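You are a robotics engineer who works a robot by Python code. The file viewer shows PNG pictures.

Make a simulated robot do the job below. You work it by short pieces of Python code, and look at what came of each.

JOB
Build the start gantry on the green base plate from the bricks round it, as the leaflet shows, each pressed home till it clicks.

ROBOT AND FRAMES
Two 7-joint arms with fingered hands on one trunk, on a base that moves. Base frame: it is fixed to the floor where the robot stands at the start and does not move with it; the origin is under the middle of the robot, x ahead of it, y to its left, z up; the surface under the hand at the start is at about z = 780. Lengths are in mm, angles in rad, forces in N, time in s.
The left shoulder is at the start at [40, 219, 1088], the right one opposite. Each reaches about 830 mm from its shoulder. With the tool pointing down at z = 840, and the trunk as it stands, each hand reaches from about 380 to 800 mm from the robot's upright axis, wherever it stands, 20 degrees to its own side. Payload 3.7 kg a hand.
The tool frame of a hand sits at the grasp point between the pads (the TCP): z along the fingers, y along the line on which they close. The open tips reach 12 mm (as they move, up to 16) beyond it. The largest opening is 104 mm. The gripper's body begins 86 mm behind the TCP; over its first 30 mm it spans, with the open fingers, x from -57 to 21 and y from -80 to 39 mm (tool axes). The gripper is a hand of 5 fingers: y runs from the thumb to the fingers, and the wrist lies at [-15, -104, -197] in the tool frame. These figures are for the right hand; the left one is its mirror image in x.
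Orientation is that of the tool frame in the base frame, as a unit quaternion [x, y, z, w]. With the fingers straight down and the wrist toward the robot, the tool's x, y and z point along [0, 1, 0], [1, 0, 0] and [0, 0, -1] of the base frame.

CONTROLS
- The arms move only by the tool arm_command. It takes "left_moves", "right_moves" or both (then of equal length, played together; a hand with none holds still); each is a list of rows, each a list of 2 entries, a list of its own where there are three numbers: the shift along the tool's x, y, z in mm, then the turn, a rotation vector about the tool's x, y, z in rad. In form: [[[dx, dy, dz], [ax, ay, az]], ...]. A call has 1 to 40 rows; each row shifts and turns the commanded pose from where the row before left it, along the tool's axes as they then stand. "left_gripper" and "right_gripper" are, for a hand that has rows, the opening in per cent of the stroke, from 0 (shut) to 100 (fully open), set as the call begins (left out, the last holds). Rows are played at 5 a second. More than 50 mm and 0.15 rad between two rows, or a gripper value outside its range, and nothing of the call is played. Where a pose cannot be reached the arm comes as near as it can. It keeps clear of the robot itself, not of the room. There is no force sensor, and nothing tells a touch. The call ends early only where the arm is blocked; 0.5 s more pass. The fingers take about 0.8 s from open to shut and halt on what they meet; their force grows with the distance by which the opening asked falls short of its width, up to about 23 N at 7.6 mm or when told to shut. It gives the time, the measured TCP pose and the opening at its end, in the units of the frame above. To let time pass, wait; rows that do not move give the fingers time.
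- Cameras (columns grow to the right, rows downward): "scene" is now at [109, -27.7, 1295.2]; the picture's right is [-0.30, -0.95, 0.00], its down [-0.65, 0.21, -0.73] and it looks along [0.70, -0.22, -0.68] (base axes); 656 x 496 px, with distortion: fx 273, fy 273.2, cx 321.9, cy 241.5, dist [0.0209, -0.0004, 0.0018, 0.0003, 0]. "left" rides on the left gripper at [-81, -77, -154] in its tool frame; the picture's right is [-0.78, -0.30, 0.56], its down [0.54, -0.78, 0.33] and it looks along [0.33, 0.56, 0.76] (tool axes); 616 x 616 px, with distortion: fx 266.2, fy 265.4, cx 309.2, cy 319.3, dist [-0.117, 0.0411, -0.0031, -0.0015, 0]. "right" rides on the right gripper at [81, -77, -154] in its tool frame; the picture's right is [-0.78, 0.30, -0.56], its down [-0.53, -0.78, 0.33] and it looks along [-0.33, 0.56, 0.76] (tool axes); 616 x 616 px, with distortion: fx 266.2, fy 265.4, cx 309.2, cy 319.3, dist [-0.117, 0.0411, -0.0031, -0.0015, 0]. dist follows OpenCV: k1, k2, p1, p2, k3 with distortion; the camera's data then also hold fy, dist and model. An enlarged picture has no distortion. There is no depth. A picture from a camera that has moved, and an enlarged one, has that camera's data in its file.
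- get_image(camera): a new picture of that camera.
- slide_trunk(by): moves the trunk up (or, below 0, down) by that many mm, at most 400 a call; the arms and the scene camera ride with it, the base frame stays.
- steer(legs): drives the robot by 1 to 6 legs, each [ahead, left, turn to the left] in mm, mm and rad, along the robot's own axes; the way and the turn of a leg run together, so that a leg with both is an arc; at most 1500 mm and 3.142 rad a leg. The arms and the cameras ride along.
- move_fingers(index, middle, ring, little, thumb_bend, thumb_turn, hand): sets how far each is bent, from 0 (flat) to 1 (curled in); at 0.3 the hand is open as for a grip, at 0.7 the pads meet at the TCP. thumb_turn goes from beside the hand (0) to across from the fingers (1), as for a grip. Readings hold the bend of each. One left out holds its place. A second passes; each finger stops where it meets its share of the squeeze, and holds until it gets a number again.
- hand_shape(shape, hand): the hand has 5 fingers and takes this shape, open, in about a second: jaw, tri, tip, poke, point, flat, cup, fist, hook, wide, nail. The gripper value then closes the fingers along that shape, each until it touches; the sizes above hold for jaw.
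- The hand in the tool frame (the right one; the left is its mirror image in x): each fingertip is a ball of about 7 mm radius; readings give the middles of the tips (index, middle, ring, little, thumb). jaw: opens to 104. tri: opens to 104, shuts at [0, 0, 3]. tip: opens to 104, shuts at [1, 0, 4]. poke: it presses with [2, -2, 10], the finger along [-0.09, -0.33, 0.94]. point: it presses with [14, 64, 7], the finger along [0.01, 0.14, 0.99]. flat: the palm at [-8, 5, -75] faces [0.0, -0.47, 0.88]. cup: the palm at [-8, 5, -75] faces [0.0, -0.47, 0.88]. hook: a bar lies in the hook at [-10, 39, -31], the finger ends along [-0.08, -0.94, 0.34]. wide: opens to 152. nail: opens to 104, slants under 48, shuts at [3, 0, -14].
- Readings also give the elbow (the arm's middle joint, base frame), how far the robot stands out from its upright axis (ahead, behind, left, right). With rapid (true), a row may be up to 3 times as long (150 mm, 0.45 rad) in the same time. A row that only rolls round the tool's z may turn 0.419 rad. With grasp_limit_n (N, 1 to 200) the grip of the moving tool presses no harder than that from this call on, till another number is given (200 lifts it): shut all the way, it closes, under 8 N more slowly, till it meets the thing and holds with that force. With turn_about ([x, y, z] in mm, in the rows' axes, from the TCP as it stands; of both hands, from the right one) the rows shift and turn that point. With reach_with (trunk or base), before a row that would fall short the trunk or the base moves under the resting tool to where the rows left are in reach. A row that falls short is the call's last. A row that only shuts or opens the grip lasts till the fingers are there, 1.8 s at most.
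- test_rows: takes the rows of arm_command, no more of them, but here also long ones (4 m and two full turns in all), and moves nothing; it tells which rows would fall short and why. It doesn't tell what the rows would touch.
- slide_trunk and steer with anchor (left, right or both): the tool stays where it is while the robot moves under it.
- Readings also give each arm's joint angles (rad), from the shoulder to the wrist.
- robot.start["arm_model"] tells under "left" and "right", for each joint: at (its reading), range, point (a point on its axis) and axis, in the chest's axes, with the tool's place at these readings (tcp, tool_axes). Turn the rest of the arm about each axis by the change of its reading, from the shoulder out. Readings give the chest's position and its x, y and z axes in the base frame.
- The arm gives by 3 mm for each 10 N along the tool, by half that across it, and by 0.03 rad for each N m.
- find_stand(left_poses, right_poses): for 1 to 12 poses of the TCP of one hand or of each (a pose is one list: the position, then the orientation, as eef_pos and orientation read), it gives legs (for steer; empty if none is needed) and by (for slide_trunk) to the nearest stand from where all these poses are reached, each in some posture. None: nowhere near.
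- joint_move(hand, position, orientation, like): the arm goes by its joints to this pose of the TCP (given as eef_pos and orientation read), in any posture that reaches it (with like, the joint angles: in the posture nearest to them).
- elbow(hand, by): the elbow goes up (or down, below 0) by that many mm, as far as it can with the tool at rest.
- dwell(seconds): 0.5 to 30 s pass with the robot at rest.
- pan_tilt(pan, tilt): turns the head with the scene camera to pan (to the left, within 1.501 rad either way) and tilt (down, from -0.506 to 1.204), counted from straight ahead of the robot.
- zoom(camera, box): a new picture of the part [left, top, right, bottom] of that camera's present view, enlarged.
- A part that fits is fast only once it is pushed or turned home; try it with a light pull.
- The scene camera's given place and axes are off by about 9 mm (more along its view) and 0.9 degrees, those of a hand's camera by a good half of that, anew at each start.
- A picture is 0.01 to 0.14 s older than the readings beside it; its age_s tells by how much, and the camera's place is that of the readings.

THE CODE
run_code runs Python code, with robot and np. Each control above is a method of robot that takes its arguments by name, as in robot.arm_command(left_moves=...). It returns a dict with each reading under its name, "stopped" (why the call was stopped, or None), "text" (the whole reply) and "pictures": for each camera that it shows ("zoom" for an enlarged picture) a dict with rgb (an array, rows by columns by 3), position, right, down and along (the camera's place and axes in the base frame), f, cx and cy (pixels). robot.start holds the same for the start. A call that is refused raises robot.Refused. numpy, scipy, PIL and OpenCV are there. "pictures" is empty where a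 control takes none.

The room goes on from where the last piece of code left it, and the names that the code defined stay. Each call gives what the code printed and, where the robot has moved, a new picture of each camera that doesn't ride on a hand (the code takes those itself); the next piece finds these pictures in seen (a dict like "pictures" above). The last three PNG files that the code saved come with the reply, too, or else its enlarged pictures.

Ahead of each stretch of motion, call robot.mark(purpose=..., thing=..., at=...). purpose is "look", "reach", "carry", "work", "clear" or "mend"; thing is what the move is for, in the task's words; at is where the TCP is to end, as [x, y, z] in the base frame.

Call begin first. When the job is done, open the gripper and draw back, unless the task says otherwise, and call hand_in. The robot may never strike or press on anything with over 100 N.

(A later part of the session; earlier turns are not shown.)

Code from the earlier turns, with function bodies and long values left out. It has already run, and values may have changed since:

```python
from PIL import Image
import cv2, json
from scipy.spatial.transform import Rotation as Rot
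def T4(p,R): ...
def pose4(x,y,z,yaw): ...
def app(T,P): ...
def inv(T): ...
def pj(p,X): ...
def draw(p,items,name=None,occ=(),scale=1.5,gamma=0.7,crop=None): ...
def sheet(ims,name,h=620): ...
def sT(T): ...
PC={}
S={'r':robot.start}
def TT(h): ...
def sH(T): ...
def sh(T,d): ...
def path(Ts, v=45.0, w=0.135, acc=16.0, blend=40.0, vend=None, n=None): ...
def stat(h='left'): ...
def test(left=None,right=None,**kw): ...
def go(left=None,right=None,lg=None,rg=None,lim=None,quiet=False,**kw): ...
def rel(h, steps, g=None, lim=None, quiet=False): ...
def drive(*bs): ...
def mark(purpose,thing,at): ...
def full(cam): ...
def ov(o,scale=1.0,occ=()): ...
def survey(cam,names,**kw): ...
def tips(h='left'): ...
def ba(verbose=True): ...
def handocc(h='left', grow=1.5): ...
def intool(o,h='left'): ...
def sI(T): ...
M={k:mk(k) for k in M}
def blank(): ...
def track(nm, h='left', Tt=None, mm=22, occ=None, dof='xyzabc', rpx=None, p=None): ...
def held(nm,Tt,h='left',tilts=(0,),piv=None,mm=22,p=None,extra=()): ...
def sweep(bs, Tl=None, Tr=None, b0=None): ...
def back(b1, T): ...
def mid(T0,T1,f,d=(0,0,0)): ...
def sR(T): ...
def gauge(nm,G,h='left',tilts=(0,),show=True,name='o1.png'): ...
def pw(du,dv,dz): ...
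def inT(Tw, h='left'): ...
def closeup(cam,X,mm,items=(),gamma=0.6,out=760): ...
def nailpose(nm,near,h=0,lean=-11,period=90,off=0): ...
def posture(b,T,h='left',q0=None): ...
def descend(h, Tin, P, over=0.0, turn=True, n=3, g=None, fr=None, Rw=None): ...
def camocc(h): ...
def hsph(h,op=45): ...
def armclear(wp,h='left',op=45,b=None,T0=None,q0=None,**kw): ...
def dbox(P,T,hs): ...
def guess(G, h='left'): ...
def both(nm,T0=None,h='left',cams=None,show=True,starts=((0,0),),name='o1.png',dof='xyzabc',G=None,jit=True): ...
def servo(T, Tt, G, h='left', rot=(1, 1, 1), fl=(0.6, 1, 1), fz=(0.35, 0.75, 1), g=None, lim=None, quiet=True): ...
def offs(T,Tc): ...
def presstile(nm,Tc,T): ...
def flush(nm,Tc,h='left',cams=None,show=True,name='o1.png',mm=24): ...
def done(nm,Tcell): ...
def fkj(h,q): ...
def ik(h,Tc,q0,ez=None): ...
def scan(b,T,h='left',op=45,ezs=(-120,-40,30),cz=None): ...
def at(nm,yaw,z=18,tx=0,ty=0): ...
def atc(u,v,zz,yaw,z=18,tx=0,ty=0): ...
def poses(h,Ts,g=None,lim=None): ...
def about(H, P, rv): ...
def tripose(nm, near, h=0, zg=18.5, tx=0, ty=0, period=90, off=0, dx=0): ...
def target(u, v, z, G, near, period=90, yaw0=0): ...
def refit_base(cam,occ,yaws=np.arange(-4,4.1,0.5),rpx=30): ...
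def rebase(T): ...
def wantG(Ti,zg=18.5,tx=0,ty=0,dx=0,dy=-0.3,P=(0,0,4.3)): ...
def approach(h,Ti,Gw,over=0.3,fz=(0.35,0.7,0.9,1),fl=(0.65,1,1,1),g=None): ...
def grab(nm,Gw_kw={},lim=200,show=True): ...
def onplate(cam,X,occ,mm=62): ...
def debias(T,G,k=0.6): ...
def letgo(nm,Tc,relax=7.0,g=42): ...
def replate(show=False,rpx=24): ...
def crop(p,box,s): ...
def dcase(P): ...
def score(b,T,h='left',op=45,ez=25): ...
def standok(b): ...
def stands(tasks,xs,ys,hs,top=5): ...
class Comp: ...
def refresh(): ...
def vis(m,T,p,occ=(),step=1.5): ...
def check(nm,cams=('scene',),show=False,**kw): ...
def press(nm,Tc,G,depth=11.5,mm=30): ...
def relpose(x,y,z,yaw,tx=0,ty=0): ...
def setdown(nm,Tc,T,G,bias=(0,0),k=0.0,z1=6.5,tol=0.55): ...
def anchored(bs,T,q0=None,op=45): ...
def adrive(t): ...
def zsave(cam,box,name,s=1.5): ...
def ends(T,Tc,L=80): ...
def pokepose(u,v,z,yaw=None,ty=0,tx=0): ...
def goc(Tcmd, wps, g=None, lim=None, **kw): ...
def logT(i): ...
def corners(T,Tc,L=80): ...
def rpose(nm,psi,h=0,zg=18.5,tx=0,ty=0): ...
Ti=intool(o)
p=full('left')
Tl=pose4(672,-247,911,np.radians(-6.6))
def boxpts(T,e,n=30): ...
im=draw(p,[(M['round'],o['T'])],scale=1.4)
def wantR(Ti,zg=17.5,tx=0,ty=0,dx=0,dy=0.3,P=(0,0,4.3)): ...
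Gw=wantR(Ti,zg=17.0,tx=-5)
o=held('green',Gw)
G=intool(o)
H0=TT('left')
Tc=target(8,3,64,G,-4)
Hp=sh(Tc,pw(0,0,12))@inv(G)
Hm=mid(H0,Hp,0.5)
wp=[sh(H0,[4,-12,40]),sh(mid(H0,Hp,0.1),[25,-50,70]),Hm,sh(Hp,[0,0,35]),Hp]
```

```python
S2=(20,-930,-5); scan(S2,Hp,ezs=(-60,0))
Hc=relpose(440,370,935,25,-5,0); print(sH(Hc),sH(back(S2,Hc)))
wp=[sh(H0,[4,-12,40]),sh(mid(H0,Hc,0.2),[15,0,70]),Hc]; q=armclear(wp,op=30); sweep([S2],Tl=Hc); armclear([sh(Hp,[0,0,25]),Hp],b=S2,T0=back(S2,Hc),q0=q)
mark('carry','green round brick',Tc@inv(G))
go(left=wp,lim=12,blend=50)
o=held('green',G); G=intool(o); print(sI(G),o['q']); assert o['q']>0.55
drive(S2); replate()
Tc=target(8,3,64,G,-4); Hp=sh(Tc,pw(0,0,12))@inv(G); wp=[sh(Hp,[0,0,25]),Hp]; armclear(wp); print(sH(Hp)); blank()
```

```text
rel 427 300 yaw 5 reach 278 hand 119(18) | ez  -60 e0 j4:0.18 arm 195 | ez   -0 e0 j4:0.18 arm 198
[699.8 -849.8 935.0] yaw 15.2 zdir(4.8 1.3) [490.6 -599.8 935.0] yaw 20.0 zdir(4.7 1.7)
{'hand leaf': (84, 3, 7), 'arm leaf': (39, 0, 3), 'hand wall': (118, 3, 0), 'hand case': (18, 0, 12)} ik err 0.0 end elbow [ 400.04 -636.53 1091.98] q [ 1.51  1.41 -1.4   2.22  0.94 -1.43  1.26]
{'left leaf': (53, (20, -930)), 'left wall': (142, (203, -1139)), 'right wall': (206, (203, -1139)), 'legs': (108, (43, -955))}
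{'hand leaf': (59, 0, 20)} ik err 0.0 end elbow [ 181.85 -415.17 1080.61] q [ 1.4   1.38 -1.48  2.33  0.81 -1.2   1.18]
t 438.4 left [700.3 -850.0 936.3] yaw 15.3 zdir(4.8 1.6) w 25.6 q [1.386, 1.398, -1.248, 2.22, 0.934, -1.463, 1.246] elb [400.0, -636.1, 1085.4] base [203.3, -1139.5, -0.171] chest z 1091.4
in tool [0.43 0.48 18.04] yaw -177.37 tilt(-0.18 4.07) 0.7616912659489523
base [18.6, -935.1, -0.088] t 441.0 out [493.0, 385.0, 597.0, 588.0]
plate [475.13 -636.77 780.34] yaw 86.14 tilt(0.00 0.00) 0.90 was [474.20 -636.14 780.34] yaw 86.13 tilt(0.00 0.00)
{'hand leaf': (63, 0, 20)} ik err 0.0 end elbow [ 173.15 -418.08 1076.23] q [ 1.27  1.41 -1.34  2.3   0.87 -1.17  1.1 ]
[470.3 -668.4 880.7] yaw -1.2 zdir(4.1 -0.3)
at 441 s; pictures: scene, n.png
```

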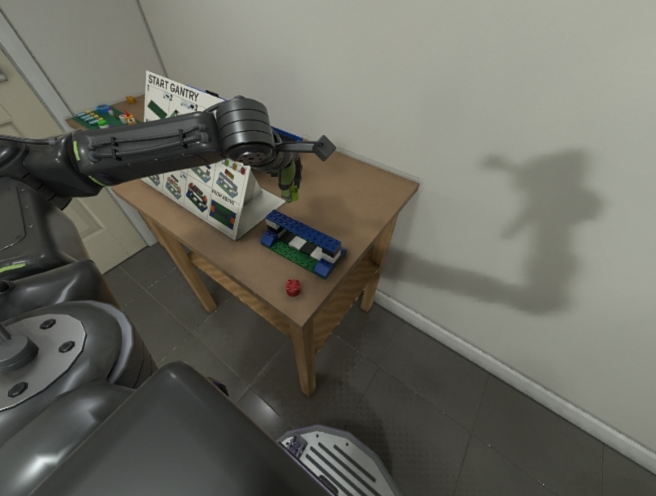

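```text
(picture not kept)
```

```python
go(left=wp,vend=8,v=30,blend=20)
T,R,G,ps=both('green',G=G); print(offs(T,Tc),S['q'])
```

```text
t 443.2 left [471.1 -667.9 879.9] yaw -1.0 zdir(4.0 -0.4) w 24.7 q [1.246, 1.393, -1.307, 2.307, 0.866, -1.187, 1.103] elb [175.8, -415.2, 1071.1] base [18.6, -935.1, -0.088] chest z 1092.5
green u 129.75 v 45.16 z 75.96 yaw 179.62 tilt(0.50 -0.94) q 0.77 [0.83, 0.88] | in tool [-0.61 -0.92 16.80] yaw -176.90 tilt(0.12 5.07)
(array([ 1.75, -2.84, 11.96]), array([-0.94, -0.51, -0.39])) 0.7712085845036463
at 443 s; pictures: scene, o1.png
```

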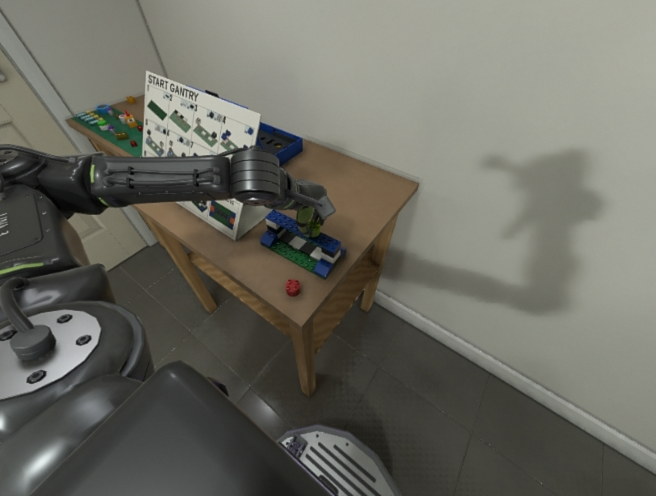

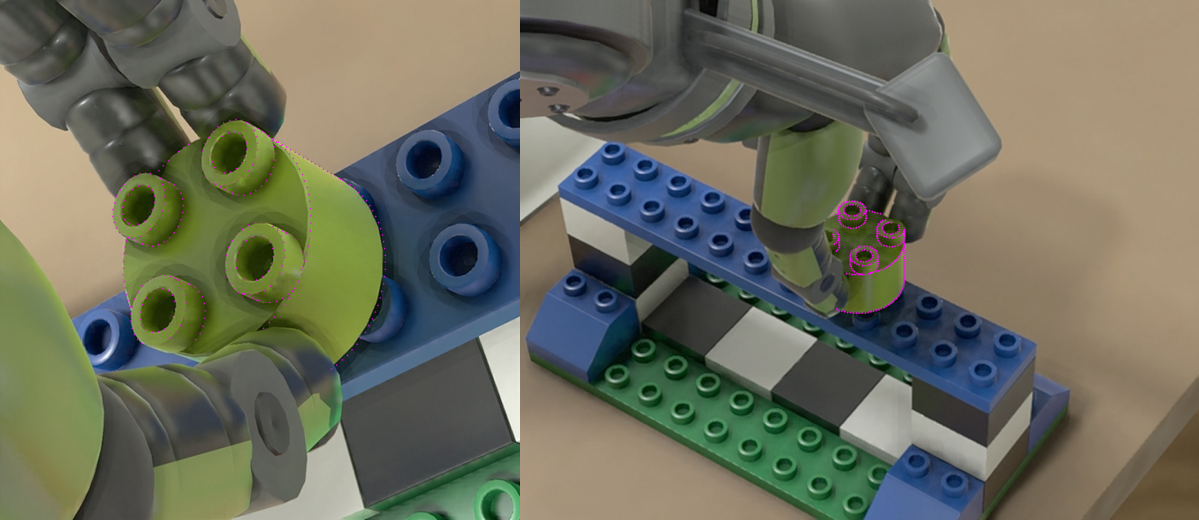

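```python
T,G,ok=setdown('green',Tc,T,G); print(ok)
```

```text
green u 127.01 v 48.69 z 69.68 yaw 179.89 tilt(-0.52 0.56) q 0.73 [0.83, 0.88] | in tool [0.03 -0.27 17.71] yaw -176.84 tilt(-0.24 4.58)
   off [-0.99  0.69  5.68] [ 0.56  0.52 -0.11]
green u 128.23 v 47.77 z 67.75 yaw -179.94 tilt(-0.12 0.46) q 0.76 [0.84, 0.89] | in tool [0.23 -0.26 17.38] yaw -177.17 tilt(-0.08 4.29)
   off [ 0.23 -0.23  3.75] [0.46 0.12 0.06] plate [474.61 -635.71 780.67] yaw 86.35 tilt(0.00 0.00)
True
at 445 s; pictures: scene, o1.png
```

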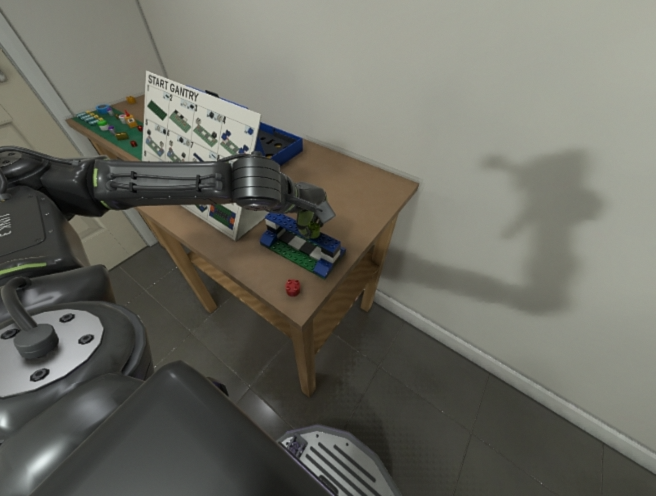

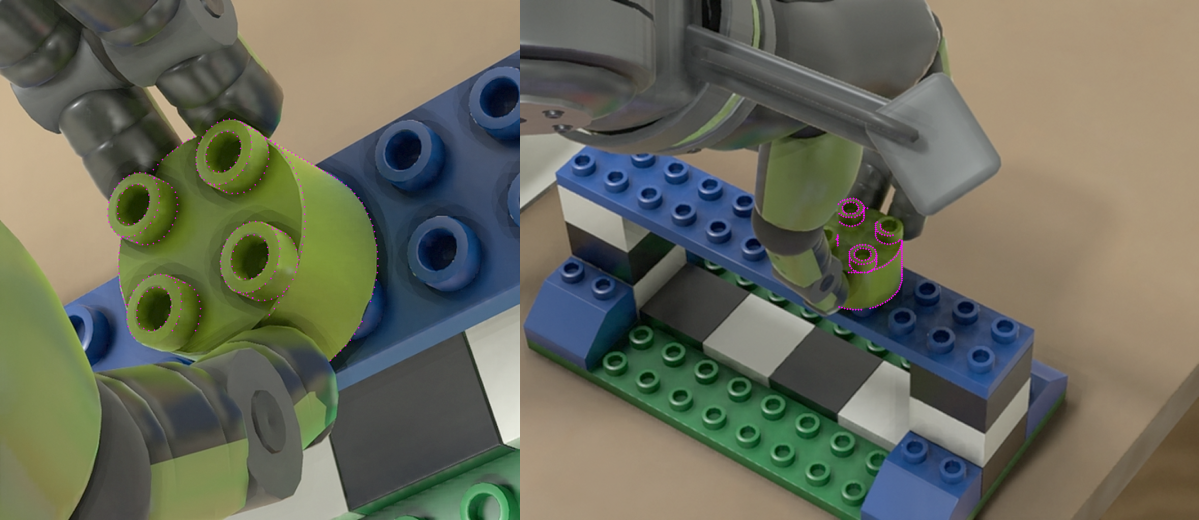

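```python
d,a=press('green',Tc,G,depth=12)
```

```text
t 446.4 left [473.5 -666.9 867.0] yaw -0.7 zdir(5.2 -0.0) w 23.2 q [1.204, 1.388, -1.326, 2.302, 0.789, -1.157, 1.14] elb [176.4, -417.4, 1068.9] base [18.5, -935.1, -0.088] chest z 1090.8
green u 128.00 v 48.00 z 64.12 yaw -180.00 tilt(-0.26 0.73) q 0.74 [0.83, 0.87] | in tool [0.58 -0.04 16.36] yaw -176.95 tilt(-0.24 4.54)
   green: height 0.12 tilt 0.73 0.26 | height only -0.09 (q 0.60)
   went down 5.9 [ -9.4  18.9   3.9   8.5  18.6   3.3  -0.4 -19.1   2.6]
at 446 s; pictures: scene, o1.png
```

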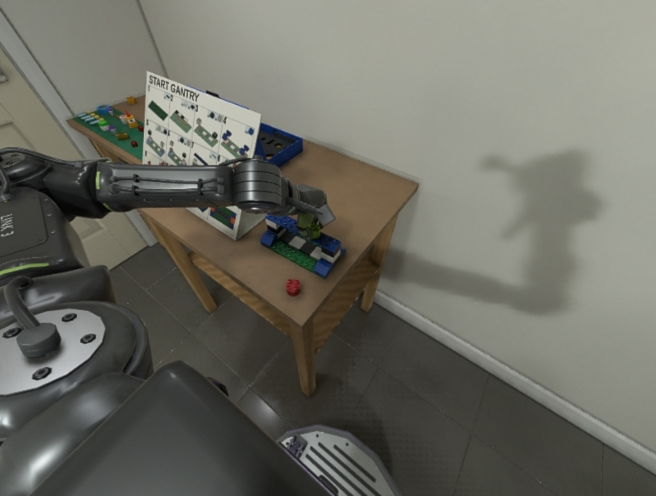

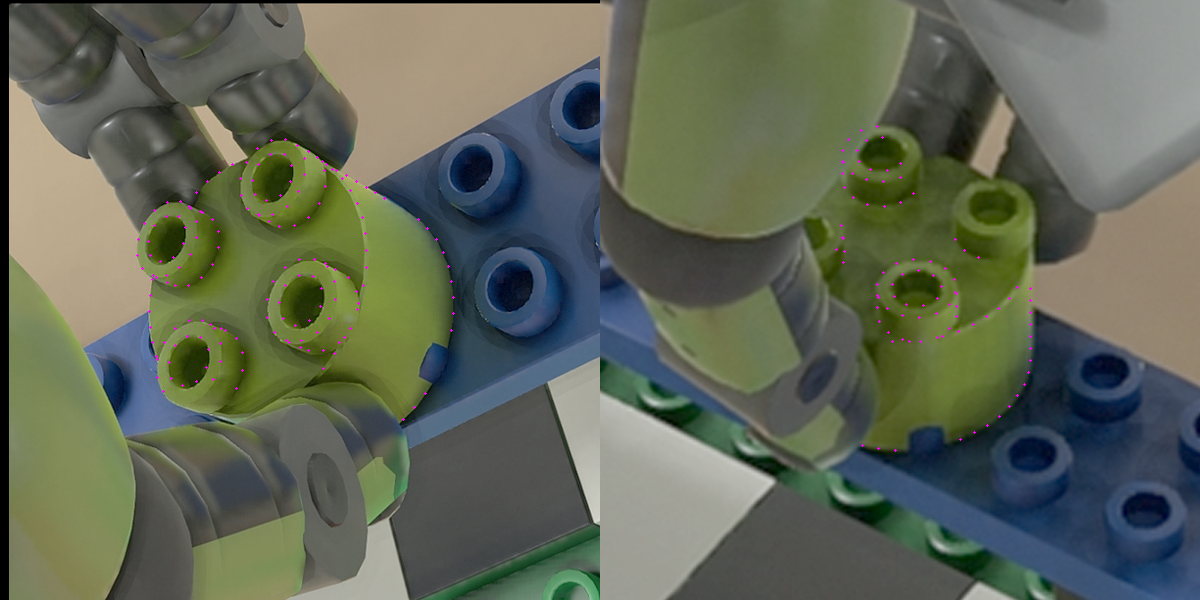

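```python
print(sT(PC['yellow'][1]))
for psi in (70,84):
    H=rpose('yellow',psi,zg=17.5)
    stands([H,sh(H,[0,-20,120])],range(80,221,35),range(-120,161,40),(-40,-30,-20,-10),top=5); scan((120,0,-30),H,op=39)
```

```text
[821.24 470.36 780.37] yaw 84.06 tilt(0.00 0.00)
(91, (115, -40, -40), 43, [91, 102])
(69, (115, 0, -40), 48, [88, 69])
(50, (115, -80, -40), 41, [50, 86])
(43, (115, 40, -40), 55, [58, 43])
(30, (115, 80, -20), 66, [30, 32])
   rel 372 758 yaw 100 reach 557 hand 16(15) | ez -120 e0 j6:0.53 arm 70 | ez  -40 e0 j6:0.72 arm 39 | ez   22 e0 j3:0.01 arm 81
(36, (115, -40, -40), 43, [36, 91])
(34, (150, 80, -20), 34, [44, 34])
(31, (115, 120, -30), 82, [33, 31])
(30, (150, 80, -40), 34, [44, 30])
(29, (150, 80, -30), 34, [29, 30])
   rel 372 758 yaw 114 reach 576 hand 17(12) | ez -120 e0 j6:0.43 arm 101 | ez  -40 e0 j6:0.61 arm 66 | ez   19 e0 j3:0.01 arm 109
at 446 s; pictures: none, as the robot has not moved
```

```python
letgo('green',Tc,relax=7,g=40); stat()
SL=(118,-5,-31); route=[(22,-350,-6),SL]
H0=TT('left'); Hc=relpose(380,540,1040,65); print(sH(Hc)); wp=[sh(H0,[0,0,55]),mid(H0,Hc,0.45,(-15,-20,50)),Hc]
q=armclear(wp); sweep(route,Tl=Hc); Hy=rpose('yellow',76,zg=17.5,tx=-4); Hb=back(SL,Hc); print(sH(Hb)); armclear([sh(Hy,[-8,-35,90]),sh(Hy,[0,-5,24]),Hy],b=SL,T0=Hb,q0=q,op=39)
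mark('clear','green round brick',Hc); go(left=wp,lg=39)
d,a=check('green',show=True,mm=34); replate()
```

```text
t 448.4 left [473.5 -666.6 865.9] yaw -0.9 zdir(4.6 0.0) w 41.8 q [1.206, 1.386, -1.323, 2.3, 0.799, -1.162, 1.133] elb [177.9, -417.8, 1070.7] base [18.6, -935.1, -0.088] chest z 1093.1
[444.6 -430.6 1040.0] yaw 60.0 zdir(0.0 0.0)
{'hand leaf': (54, 6, 23)} ik err 0.0 end elbow [ 140.33 -409.19 1102.78] q [ 1.55  1.51 -1.06  1.87  1.03 -1.92  1.25]
{'left leaf': (79, (18, -935)), 'left wall': (93, (117, -5)), 'left handle': (46, (117, -5)), 'right leaf': (214, (69, -114)), 'legs': (35, (117, -5))}
[721.8 262.2 1040.0] yaw 34.0 zdir(0.0 0.0)
{'hand wall': (21, 9, 15), 'arm wall': (87, 2, 13), 'arm handle': (39, 2, 13)} ik err 0.0 end elbow [ 493.96  379.2  1057.72] q [ 1.13  1.34 -1.37  0.95  0.88 -1.32  1.66]
t 451.7 left [444.0 -431.1 1038.9] yaw 60.1 zdir(-0.3 -0.1) w 41.4 q [1.482, 1.503, -0.981, 1.887, 1.031, -1.941, 1.258] elb [146.6, -406.9, 1103.4] base [18.6, -935.1, -0.088] chest z 1091.5
green u 128.00 v 48.00 z 64.25 yaw 180.00 tilt(-0.39 0.65) q 0.92 [0.9] | 
   green: height 0.25 tilt 0.65 0.39 | height only -0.03 (q 0.92)
plate [474.84 -635.62 780.34] yaw 86.32 tilt(0.00 0.00) 0.90 was [474.20 -636.14 780.34] yaw 86.13 tilt(0.00 0.00)
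at 452 s; pictures: scene, o1.png
```

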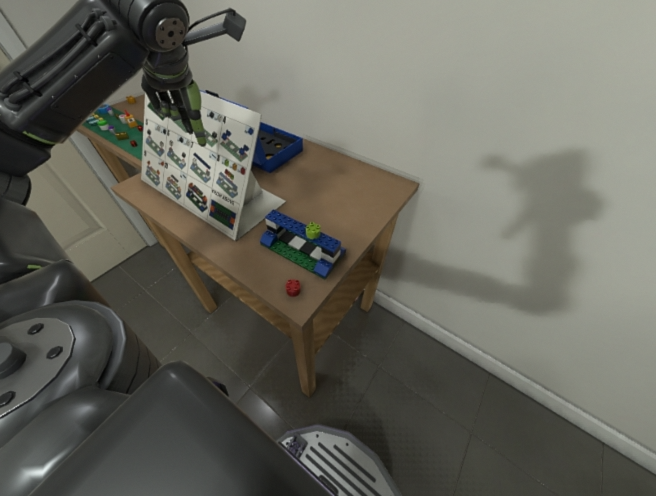

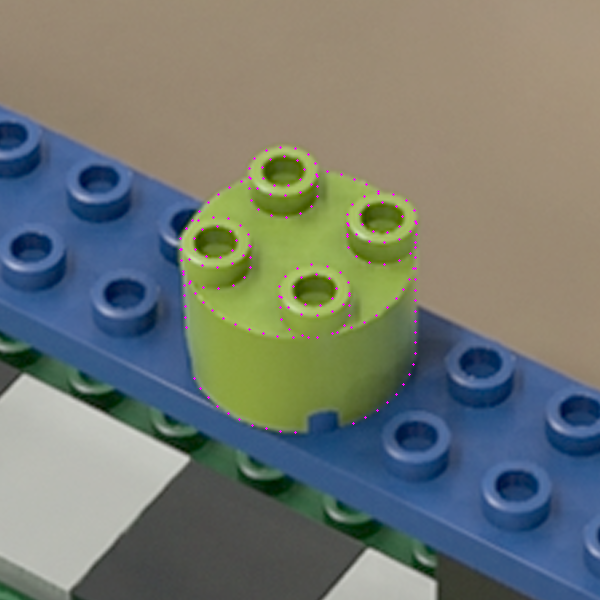

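```python
mark('reach','yellow round brick',Hy)
sweep(route); drive(*route); stat()
ims=survey('scene',['yellow','orangeA','orangeB'],occ=[handocc(),camocc('left')])
wp=[sh(Hy,[-8,-35,90]),sh(Hy,[-1,-6,25])]; armclear(wp+[Hy],op=39); test(left=wp+[Hy]); sheet(ims,'o2.png',240)
```

```text
{'left leaf': (79, (18, -935)), 'left wall': (94, (117, -5)), 'left handle': (45, (117, -5)), 'right leaf': (215, (64, -129)), 'legs': (35, (117, -5))}
base [115.9, -2.6, -0.536] t 457.4 out [460.0, 385.0, 598.0, 590.0]
t 457.4 left [714.4 260.8 1040.0] yaw 34.2 zdir(0.0 -0.2) w 41.4 q [1.48, 1.504, -0.979, 1.89, 1.035, -1.937, 1.264] elb [456.5, 414.2, 1099.5] base [115.9, -2.6, -0.536] chest z 1091.2
yellow scene [829.60 476.02 773.56] yaw 84.26 tilt(-0.33 -0.73) 0.82
orangeA scene [885.04 323.52 778.66] yaw -115.07 tilt(-0.11 0.99) 0.93
orangeB scene [990.73 381.89 775.17] yaw -14.08 tilt(-0.40 -0.46) 0.89
{'hand wall': (21, 9, 15), 'arm wall': (85, 2, 13), 'arm handle': (36, 2, 13)} ik err 0.0 end elbow [ 492.31  379.98 1050.43] q [ 1.07  1.32 -1.27  0.94  0.85 -1.34  1.64]
left 10 rows leaflet 267 (row 0, part 0) wall 19
every row is in reach
left fingertips at the last pose, as now bent (base frame): [[836.0, 496.0, 795.0], [820.0, 501.0, 795.0], [795.0, 467.0, 851.0], [784.0, 468.0, 858.0], [815.0, 443.0, 792.0]]
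at 457 s; pictures: scene, o2.png
```

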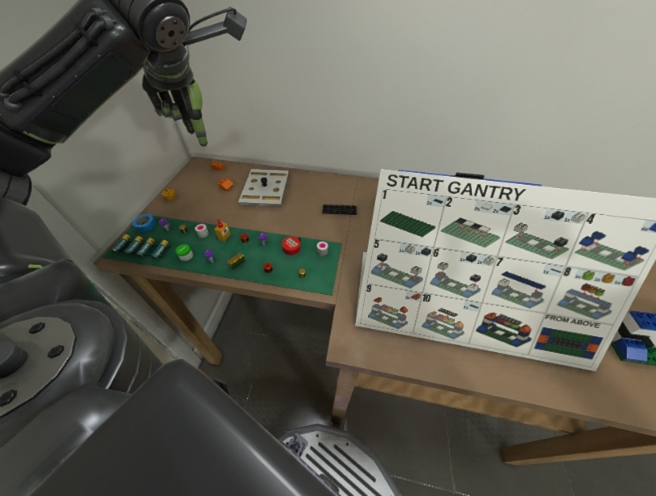

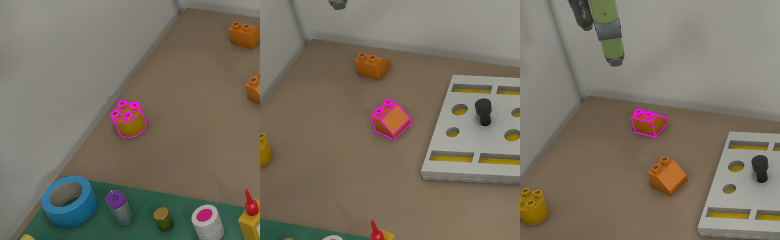

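```python
go(left=wp,lg=39,vend=9,blend=50)
o=track('yellow'); Ti=intool(o); print(sI(Ti),o['q'],sT(o['T']),tips()[[0,1,4]].ravel())
im=draw(full('left'),[(M['round'],o['T'])],scale=1.3); Image.fromarray(im).save('o1.png')
ims=survey('left',['orangeA','orangeB'],occ=[handocc()]); 
if ims: sheet(ims,'o2.png',240)
```

```text
t 460.5 left [822.3 464.8 822.0] yaw 75.7 zdir(0.9 3.8) w 41.4 q [1.066, 1.34, -1.175, 0.998, 0.806, -1.417, 1.611] elb [486.8, 384.6, 1057.8] base [115.9, -2.5, -0.536] chest z 1092.5
in tool [0.48 2.32 41.30] yaw 81.71 tilt(-0.11 3.62) 0.7779600829725722 [821.37 468.79 780.91] yaw 84.22 tilt(-0.02 -0.25) [ -8.   27.    3.9   9.3  27.8   3.4   0.4 -28.4   2.9]
at 461 s; pictures: scene, o1.png
```

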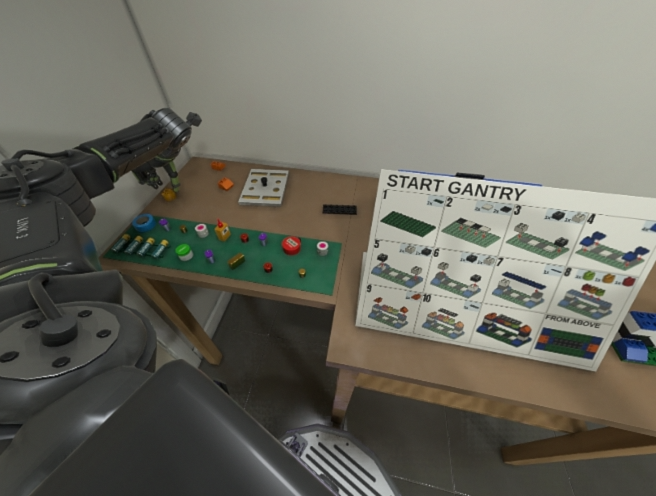

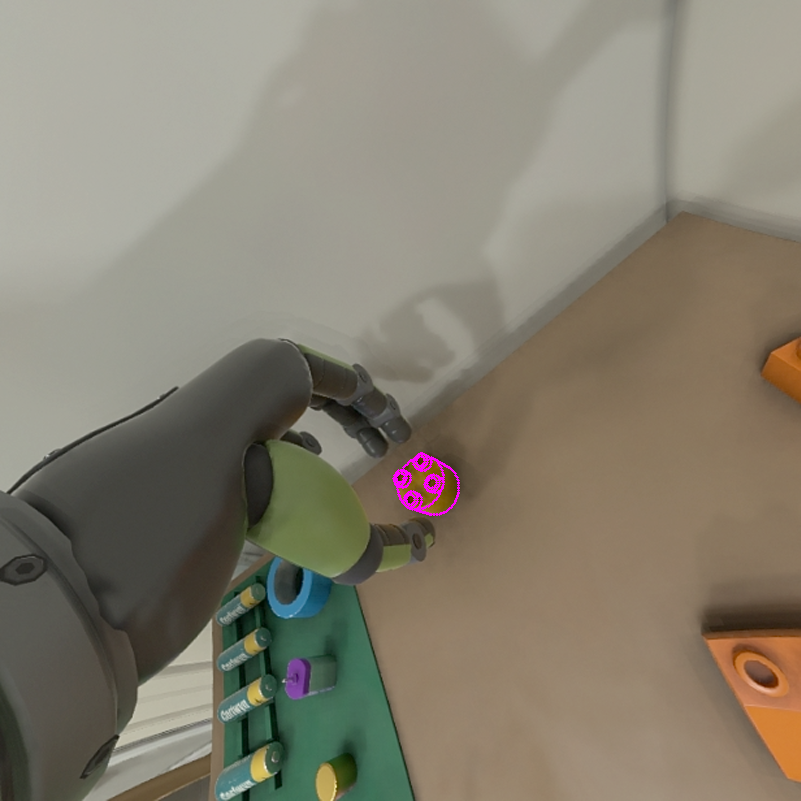

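```python
Gw=wantR(Ti,zg=17.0,tx=-4); approach('left',Ti,Gw,fz=(0.3,0.65,0.88,1),fl=(0.65,1,1,1))
rel('left',[[0,0,0]],g=0,lim=12)
o=held('yellow',Gw); G=intool(o); print('held ',sI(G),'%.2f'%o['q'],tips()[[0,1,4]].ravel()); sheet([ov(o,1.0)],'o1.png',420)
H0=TT('left'); Tc=target(6,3,64,G,-4); Hp=sh(Tc,pw(-5,0,26))@inv(G); print(sH(Hp))
S3=(0,-820,0); route=[(20,-350,-8),S3]
Hc=relpose(440,270,1105,0,-4,0); wp=[sh(H0,[-3,-12,70]),mid(H0,Hc,0.42,(10,0,90)),Hc]; q=armclear(wp,op=30); sweep(route,Tl=Hc)
Hb=back(S3,Hc); print(sH(Hb)); armclear([sh(Hp,[0,0,50]),Hp],b=S3,T0=Hb,q0=q); scan(S3,tripose('red',23),op=39); scan(S3,Hp)
```

```text
t 462.7 left [821.5 468.9 798.7] yaw 75.9 zdir(0.9 4.3) w 29.0 q [1.08, 1.316, -1.276, 0.944, 0.838, -1.346, 1.641] elb [494.5, 379.3, 1048.6] base [115.9, -2.5, -0.536] chest z 1092.3
held  in tool [0.49 -3.46 16.65] yaw 83.00 tilt(0.87 4.81) 0.76 [ -9.7  18.5   4.1   9.2  18.4   3.8   0.  -25.1   2. ]
[477.0 -631.7 893.6] yaw -10.7 zdir(4.9 -0.0)
{'hand leaf': (88, 17, 23), 'hand wall': (27, 0, 15), 'arm wall': (85, 6, 13), 'arm handle': (35, 5, 13)} ik err 0.0 end elbow [ 542.41  311.99 1117.42] q [ 1.64  1.06 -0.9   2.04  1.34 -1.78  0.85]
{'left leaf': (57, (63, -128)), 'left wall': (193, (115, -2)), 'left handle': (154, (115, -2)), 'right leaf': (218, (84, -71)), 'legs': (37, (115, -2))}
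[440.0 -550.0 1105.0] yaw -0.0 zdir(4.0 -0.0)
{'hand leaf': (83, 3, 20)} ik err 0.0 end elbow [ 218.22 -346.37 1029.39] q [ 1.19  0.99 -1.16  2.17  0.85 -1.33  0.95]
   rel 364 139 yaw 23 reach 266 hand 152(20) | ez -120 e0 j6:0.06 arm 150 | ez  -40 e0 j4:0.14 arm 162 | ez   30 e0 j4:0.14 arm 179
   rel 477 188 yaw -11 reach 322 hand 85(18) | ez -120 e0 j4:0.35 arm 160 | ez  -40 e0 j4:0.35 arm 164 | ez   30 e0 j4:0.35 arm 166
at 463 s; pictures: scene, o1.png
```

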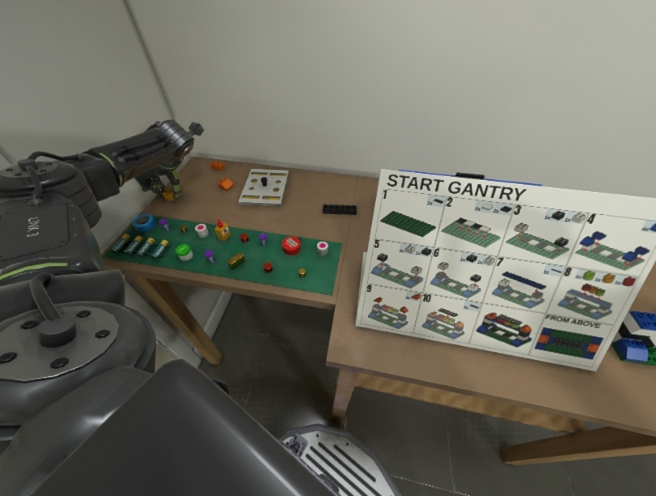

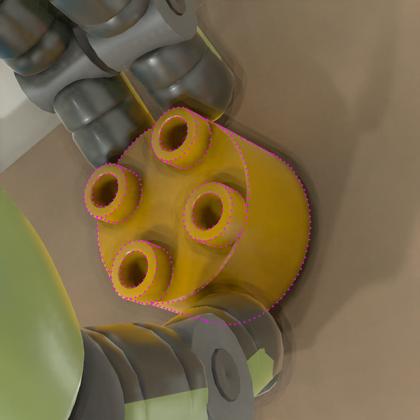

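```python
S3=(-30,-820,0); route=[(10,-350,-8),S3]; Hc=relpose(460,260,1105,-3,-4,0); wp=[sh(H0,[-3,-12,70]),mid(H0,Hc,0.42,(10,0,90)),Hc]; armclear(wp,op=30); sweep(route,Tl=Hc)
mark('carry','yellow round brick',Tc@inv(G))
go(left=wp,lim=12,blend=50)
o=held('yellow',G); G=intool(o); print(sI(G),o['q']); assert o['q']>0.55
drive(*route); replate()
Tc=target(6,3,64,G,-4); Hp=sh(Tc,pw(-5.5,0,13))@inv(G); wp=[sh(Hp,pw(-4,0,55)),Hp]; armclear(wp); print(sH(Hp))
ims=survey('scene',['red'],occ=[handocc(),camocc('left')]); blank()
```

```text
{'hand leaf': (80, 17, 23), 'hand wall': (27, 0, 15), 'arm wall': (87, 6, 13), 'arm handle': (36, 5, 13)} ik err 0.0 end elbow [ 549.33  297.87 1117.28] q [ 1.64  1.01 -0.92  1.97  1.32 -1.74  0.79]
{'left leaf': (52, (65, -113)), 'left wall': (205, (115, -2)), 'left handle': (168, (115, -2)), 'right leaf': (219, (95, -43)), 'legs': (37, (115, -2))}
t 467.5 left [646.5 -12.1 1102.5] yaw -33.5 zdir(3.6 -2.5) w 24.7 q [1.621, 1.021, -0.895, 1.979, 1.318, -1.747, 0.784] elb [545.4, 298.4, 1114.4] base [115.9, -2.5, -0.536] chest z 1091.1
in tool [0.91 -2.26 17.15] yaw 83.67 tilt(-0.47 3.59) 0.7703205224907076
base [-31.3, -819.5, 0.0] t 472.9 out [517.0, 385.0, 557.0, 589.0]
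plate [474.79 -636.02 780.37] yaw 86.32 tilt(0.00 0.00) 0.88 was [474.84 -635.62 780.37] yaw 86.32 tilt(0.00 0.00)
{'hand leaf': (78, 4, 20)} ik err 0.0 end elbow [ 199.36 -357.56 1018.8 ] q [ 1.17  0.93 -1.14  2.03  0.87 -1.29  0.89]
[476.2 -631.1 881.0] yaw -10.0 zdir(3.5 -1.1)
red scene [363.58 -681.63 780.17] yaw 23.41 tilt(-0.24 0.15) 0.91
at 473 s; pictures: scene, n.png
```

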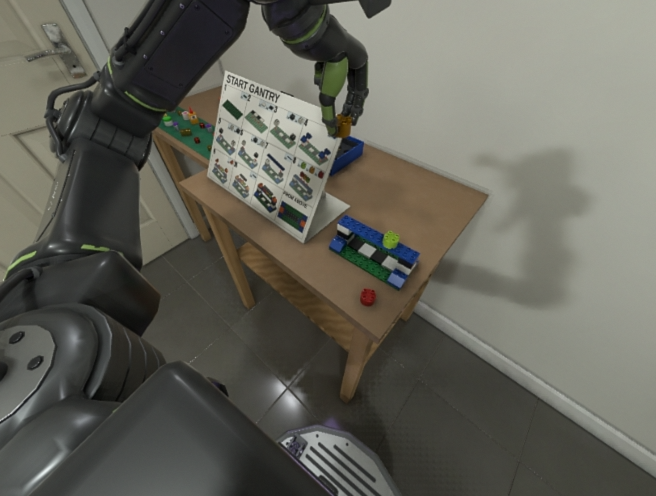

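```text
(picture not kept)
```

```python
go(left=wp,vend=8,blend=30)
T,R,G,ps=both('yellow',G=G); print(offs(T,Tc),S['q'])
```

```text
t 475.3 left [474.8 -631.0 881.4] yaw -9.9 zdir(3.2 -1.2) w 24.1 q [1.162, 0.925, -1.134, 2.039, 0.862, -1.302, 0.894] elb [199.8, -354.2, 1019.8] base [-31.3, -819.5, 0.0] chest z 1090.9
yellow u 91.32 v 45.49 z 77.25 yaw -91.03 tilt(0.60 0.17) q 0.78 [0.82, 0.86] | in tool [0.60 -2.81 16.64] yaw 84.80 tilt(-0.04 3.24)
(array([-2.51,  4.68, 13.25]), array([-0.6 , -0.17, -1.03])) 0.7795291796492513
at 475 s; pictures: scene, o1.png
```

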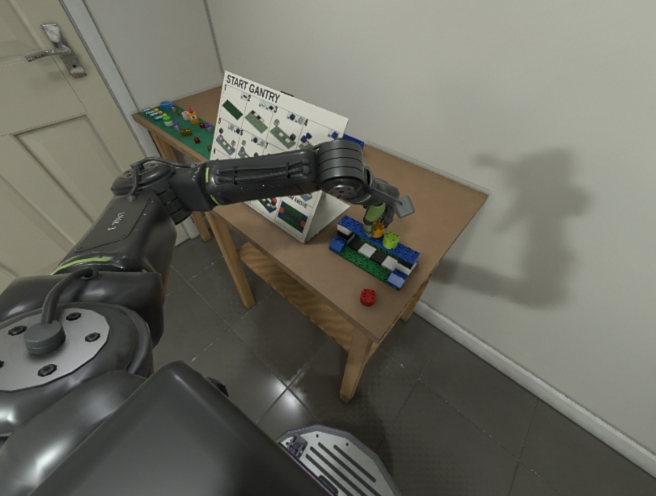

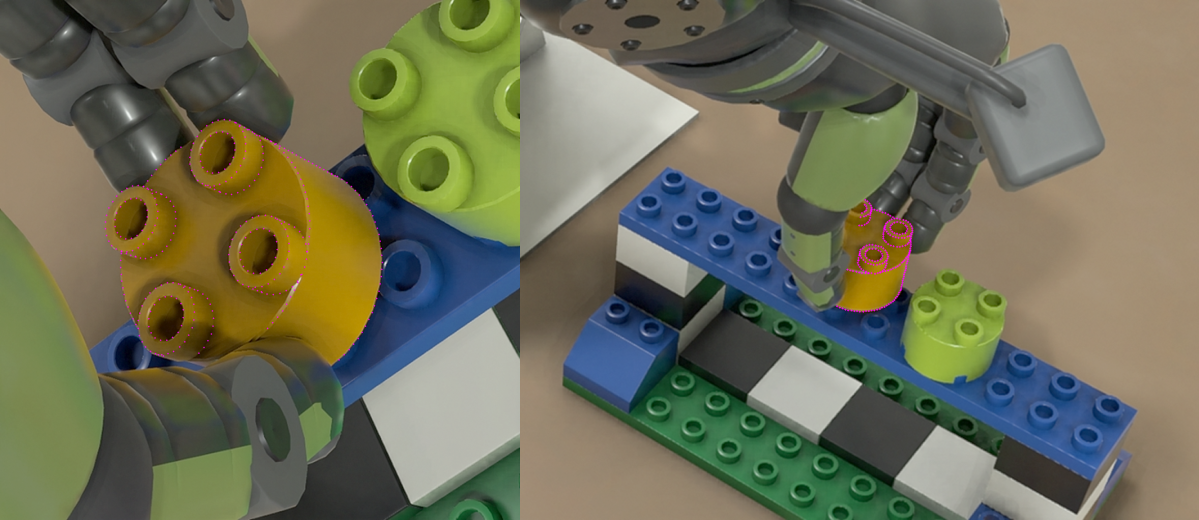

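```python
T,G,ok=setdown('yellow',Tc,T,G,bias=(-0.9,0),z1=7.0); print(ok)
if ok and np.abs(offs(T,Tc)[1]).max()<2.5: d,a=press('yellow',Tc,G,depth=12)
```

```text
yellow u 95.71 v 48.33 z 70.46 yaw -89.80 tilt(-0.21 0.15) q 0.78 [0.82, 0.86] | in tool [0.66 -2.73 16.79] yaw 84.55 tilt(-0.08 3.32)
   off [0.33 0.29 6.46] [ 0.21 -0.15  0.2 ]
yellow u 96.07 v 47.74 z 67.89 yaw -89.71 tilt(0.13 -0.22) q 0.77 [0.84, 0.86] | in tool [0.25 -2.87 16.40] yaw 84.16 tilt(0.28 3.73)
   off [-0.26 -0.07  3.89] [-0.13  0.22  0.29] plate [474.58 -635.70 781.01] yaw 86.61 tilt(0.00 0.00)
True
t 478.8 left [477.1 -635.7 867.5] yaw -8.9 zdir(4.0 -0.4) w 21.0 q [1.133, 0.899, -1.152, 2.028, 0.798, -1.3, 0.925] elb [203.2, -361.3, 1008.6] base [-31.3, -819.5, 0.0] chest z 1091.4
yellow u 96.00 v 48.00 z 64.01 yaw -90.00 tilt(-0.11 0.37) q 0.76 [0.84, 0.86] | in tool [1.22 -2.82 15.39] yaw 84.45 tilt(-0.04 3.57)
   yellow: height 0.01 tilt 0.11 -0.37 | height only -0.14 (q 0.74)
   went down 4.1 [ -9.7  14.8   2.6   9.3  16.1   3.    1.6 -21.6   3.3]
at 479 s; pictures: scene, o1.png
```

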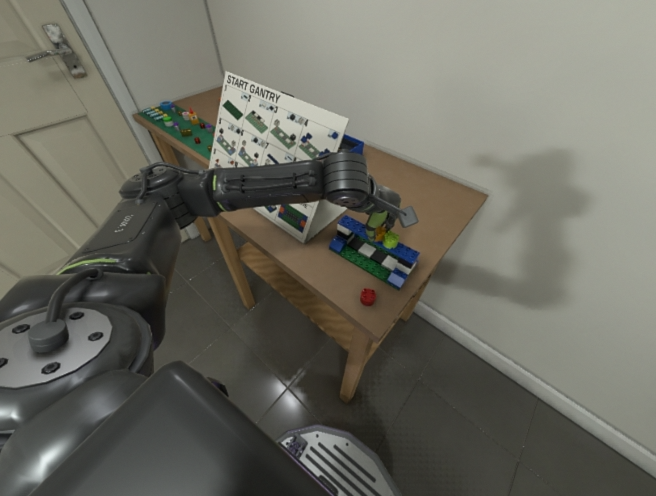

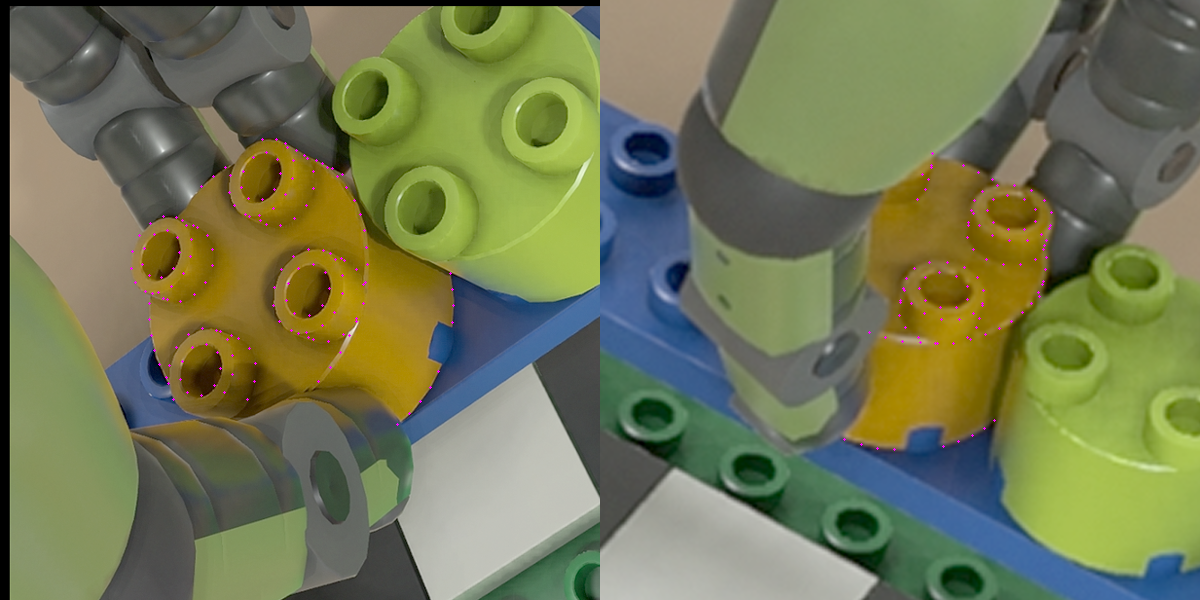

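```python
letgo('yellow',Tc,relax=8,g=40); ba(False); refresh()
H0=TT('left'); Hr=rpose('red',22,zg=17.0); Hh=sh(Hr,[0,0,21]); Hm=mid(H0,Hh,0.6); Hm[:3,3]=[385,-672,900]
wp=[sh(H0,[0,0,42]),Hm,sh(Hh,[0,0,35]),Hh]; armclear(wp,op=40); test(left=wp+[Hr],v=32,blend=22)
for T_ in path([H0]+wp,v=32,blend=22): print(np.round(app(inv(PC['base'][1]),app(T_,[[-9,28,4]]))[0]),end=' ')
blank()
```

```text
{'hand leaf': (86, 0, 18)} ik err 0.0 end elbow [ 235.5 -418.2  966.4] q [ 1.05  0.67 -1.33  2.3   0.55 -1.94  1.74]
left 9 rows leaflet 86 (row 0, part 18) wall 387
every row is in reach
left fingertips at the last pose, as now bent (base frame): [[393.0, -679.0, 793.0], [386.0, -662.0, 793.0], [348.0, -660.0, 854.0], [342.0, -649.0, 860.0], [337.0, -692.0, 794.0]]
[-11. -30.  99.] [-13. -25. 121.] [-21.  -5. 123.] [-30.  21. 121.] [-40.  46. 117.] [-45.  64. 102.] [-48.  75.  76.] [-48.  79.  48.] [-48.  79.  34.]
at 481 s; pictures: scene, n.png
```

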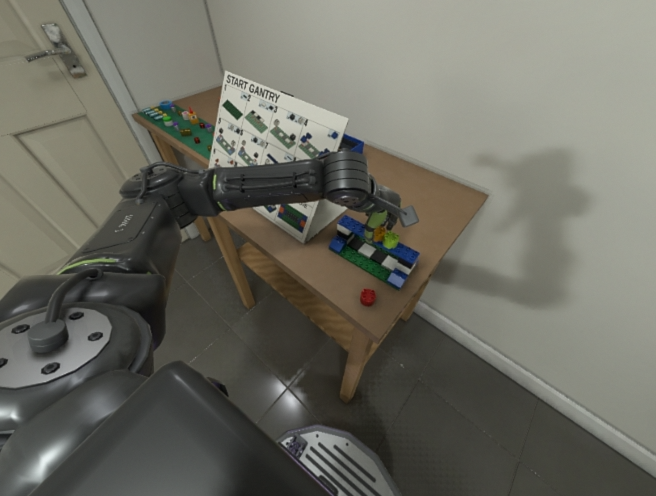

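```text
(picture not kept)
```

```python
Hr=rpose('red',18,zg=17.0); Hh=sh(Hr,[0,0,21]); Hm=mid(H0,Hh,0.6); Hm[:3,3]=[385,-672,903]
wp=[sh(H0,[0,0,45]),Hm,sh(Hh,[0,0,35]),Hh]
mark('reach','red round brick',Hr); go(left=wp,lg=39,v=30,acc=13,vend=9,blend=22)
d,a=check('yellow',show=True,mm=34)
o=track('red'); Ti=intool(o); print(sI(Ti),o['q'],sT(o['T']),tips()[[0,1,4]].ravel()); sheet([ov(o,1.0)],'o2.png',420)
```

```text
t 483.2 left [362.9 -682.8 818.8] yaw 17.7 zdir(-0.3 -0.0) w 40.8 q [1.168, 0.71, -1.452, 2.325, 0.616, -1.838, 1.768] elb [242.7, -406.5, 994.0] base [-31.3, -819.5, 0.0] chest z 1092.1
yellow u 96.00 v 48.00 z 63.92 yaw -90.01 tilt(0.41 0.17) q 0.90 [0.86] | 
   yellow: height -0.08 tilt -0.41 -0.17 | height only -0.08 (q 0.83)
in tool [1.16 1.01 38.03] yaw 84.26 tilt(-0.04 -0.49) 0.7839263850175896 [363.28 -681.32 780.50] yaw 23.30 tilt(-0.19 -0.16) [ -8.4  27.    3.7   9.   28.2   4.    0.3 -27.7   2.4]
at 483 s; pictures: scene, o1.png, o2.png
```

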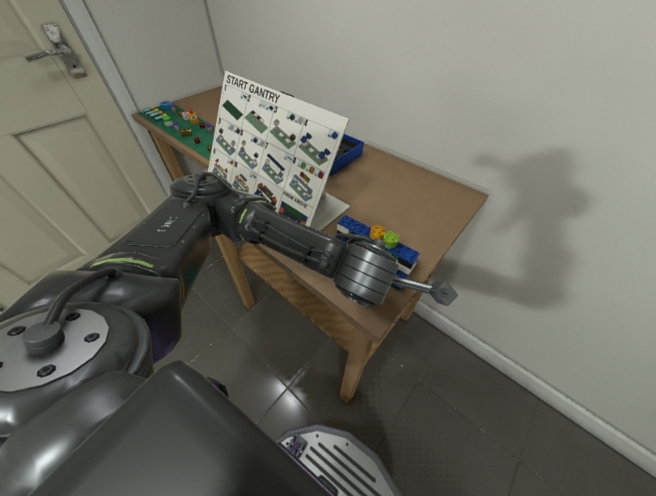

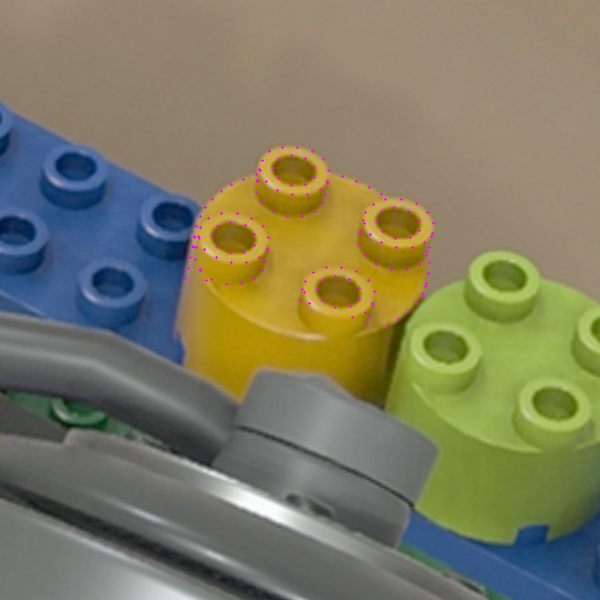

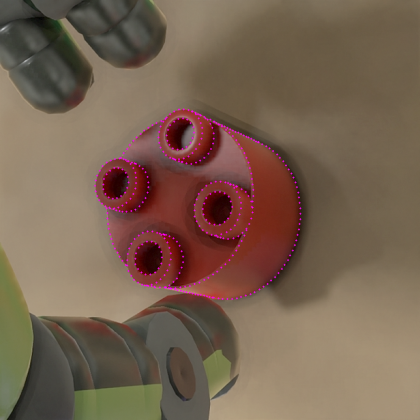

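```python
Gw=wantR(Ti,zg=17.5); approach('left',Ti,Gw,fz=(0.3,0.65,0.88,1),fl=(0.65,1,1,1))
rel('left',[[0,0,0]],g=0,lim=12)
o=held('red',Gw); G=intool(o); print('held ',sI(G),'%.2f'%o['q'],tips()[[0,1,4]].ravel()); sheet([ov(o,1.0)],'o1.png',420)
H0=TT('left'); Tc=target(4,3,64,G,-4); Hp=sh(Tc,pw(-5.5,0,13))@inv(G); print(sH(Hp))
Hm=mid(H0,Hp,0.45); Hm[:3,3]=[392,-625,908]
wp=[sh(H0,[0,3,50]),Hm,sh(Hp,pw(-4,0,30)),Hp]; kw=dict(v=30,acc=12,vend=8,blend=22); armclear(wp,op=30,**kw)
for T_ in path([H0]+wp,**kw): print(np.round((inv(PC['base'][1])@T_@G)[:3,3]),end=' ')
```

```text
t 485.4 left [363.5 -679.3 798.7] yaw 17.6 zdir(0.3 -0.1) w 23.5 q [1.122, 0.721, -1.491, 2.311, 0.538, -1.799, 1.777] elb [239.0, -403.5, 985.8] base [-31.3, -819.5, 0.0] chest z 1092.1
held  in tool [-0.49 -0.52 17.68] yaw 85.57 tilt(-0.47 0.53) 0.78 [ -8.9  19.1   3.8   8.5  19.2   3.2  -0.3 -21.3   2.7]
[477.7 -597.6 881.5] yaw -8.1 zdir(0.5 -0.5)
{'hand leaf': (47, 8, 18)} ik err 0.0 end elbow [ 187.45 -342.52 1046.58] q [ 1.29  1.01 -1.27  1.98  0.98 -1.23  0.86]
[-51. 109.  12.] [-49. 108.  35.] [-39. 104.  60.] [-21.  96.  81.] [ -3.  86. 101.] [ 12.  68. 110.] [ 23.  41. 112.] [ 35.  15. 113.] [ 40.   1. 105.] [39. -0. 91.] [38. -0. 83.]
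at 485 s; pictures: scene, o1.png
```

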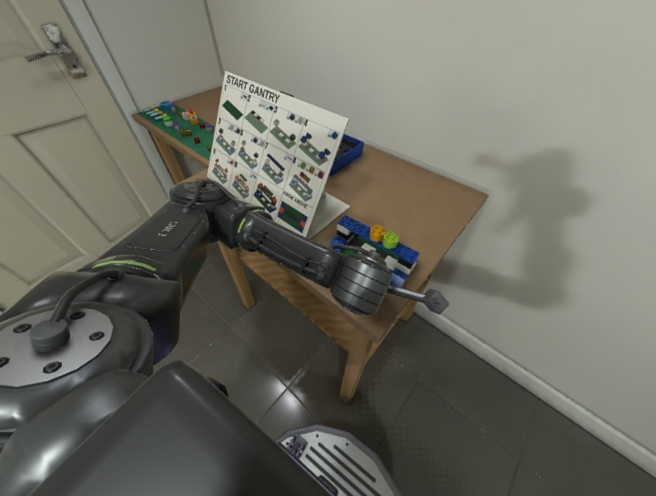

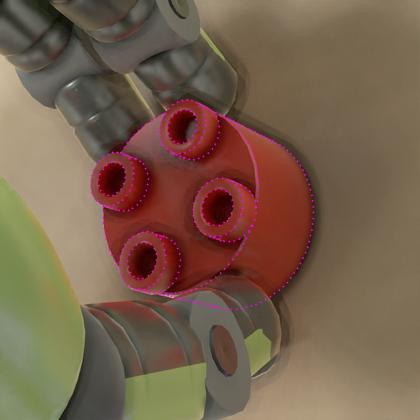

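```python
mark('carry','red round brick',Tc@inv(G))
go(left=wp,lim=12,**kw)
o=held('red',G); G=intool(o)
T,R,G,ps=both('red',G=G); print(offs(T,Tc),S['q'])
```

```text
t 488.2 left [477.2 -597.5 879.6] yaw -7.9 zdir(0.2 -0.4) w 23.8 q [1.279, 1.005, -1.265, 1.991, 0.969, -1.241, 0.876] elb [187.1, -336.4, 1044.5] base [-31.3, -819.5, 0.0] chest z 1093.4
red u 59.32 v 46.57 z 75.82 yaw -90.00 tilt(-0.01 -0.92) q 0.81 [0.78, 0.86] | in tool [-0.37 -0.25 16.79] yaw 85.66 tilt(-0.41 1.23)
(array([-1.43,  4.68, 11.82]), array([ 0.01,  0.92, -0.  ])) 0.8087419719415546
at 488 s; pictures: scene, o1.png
```

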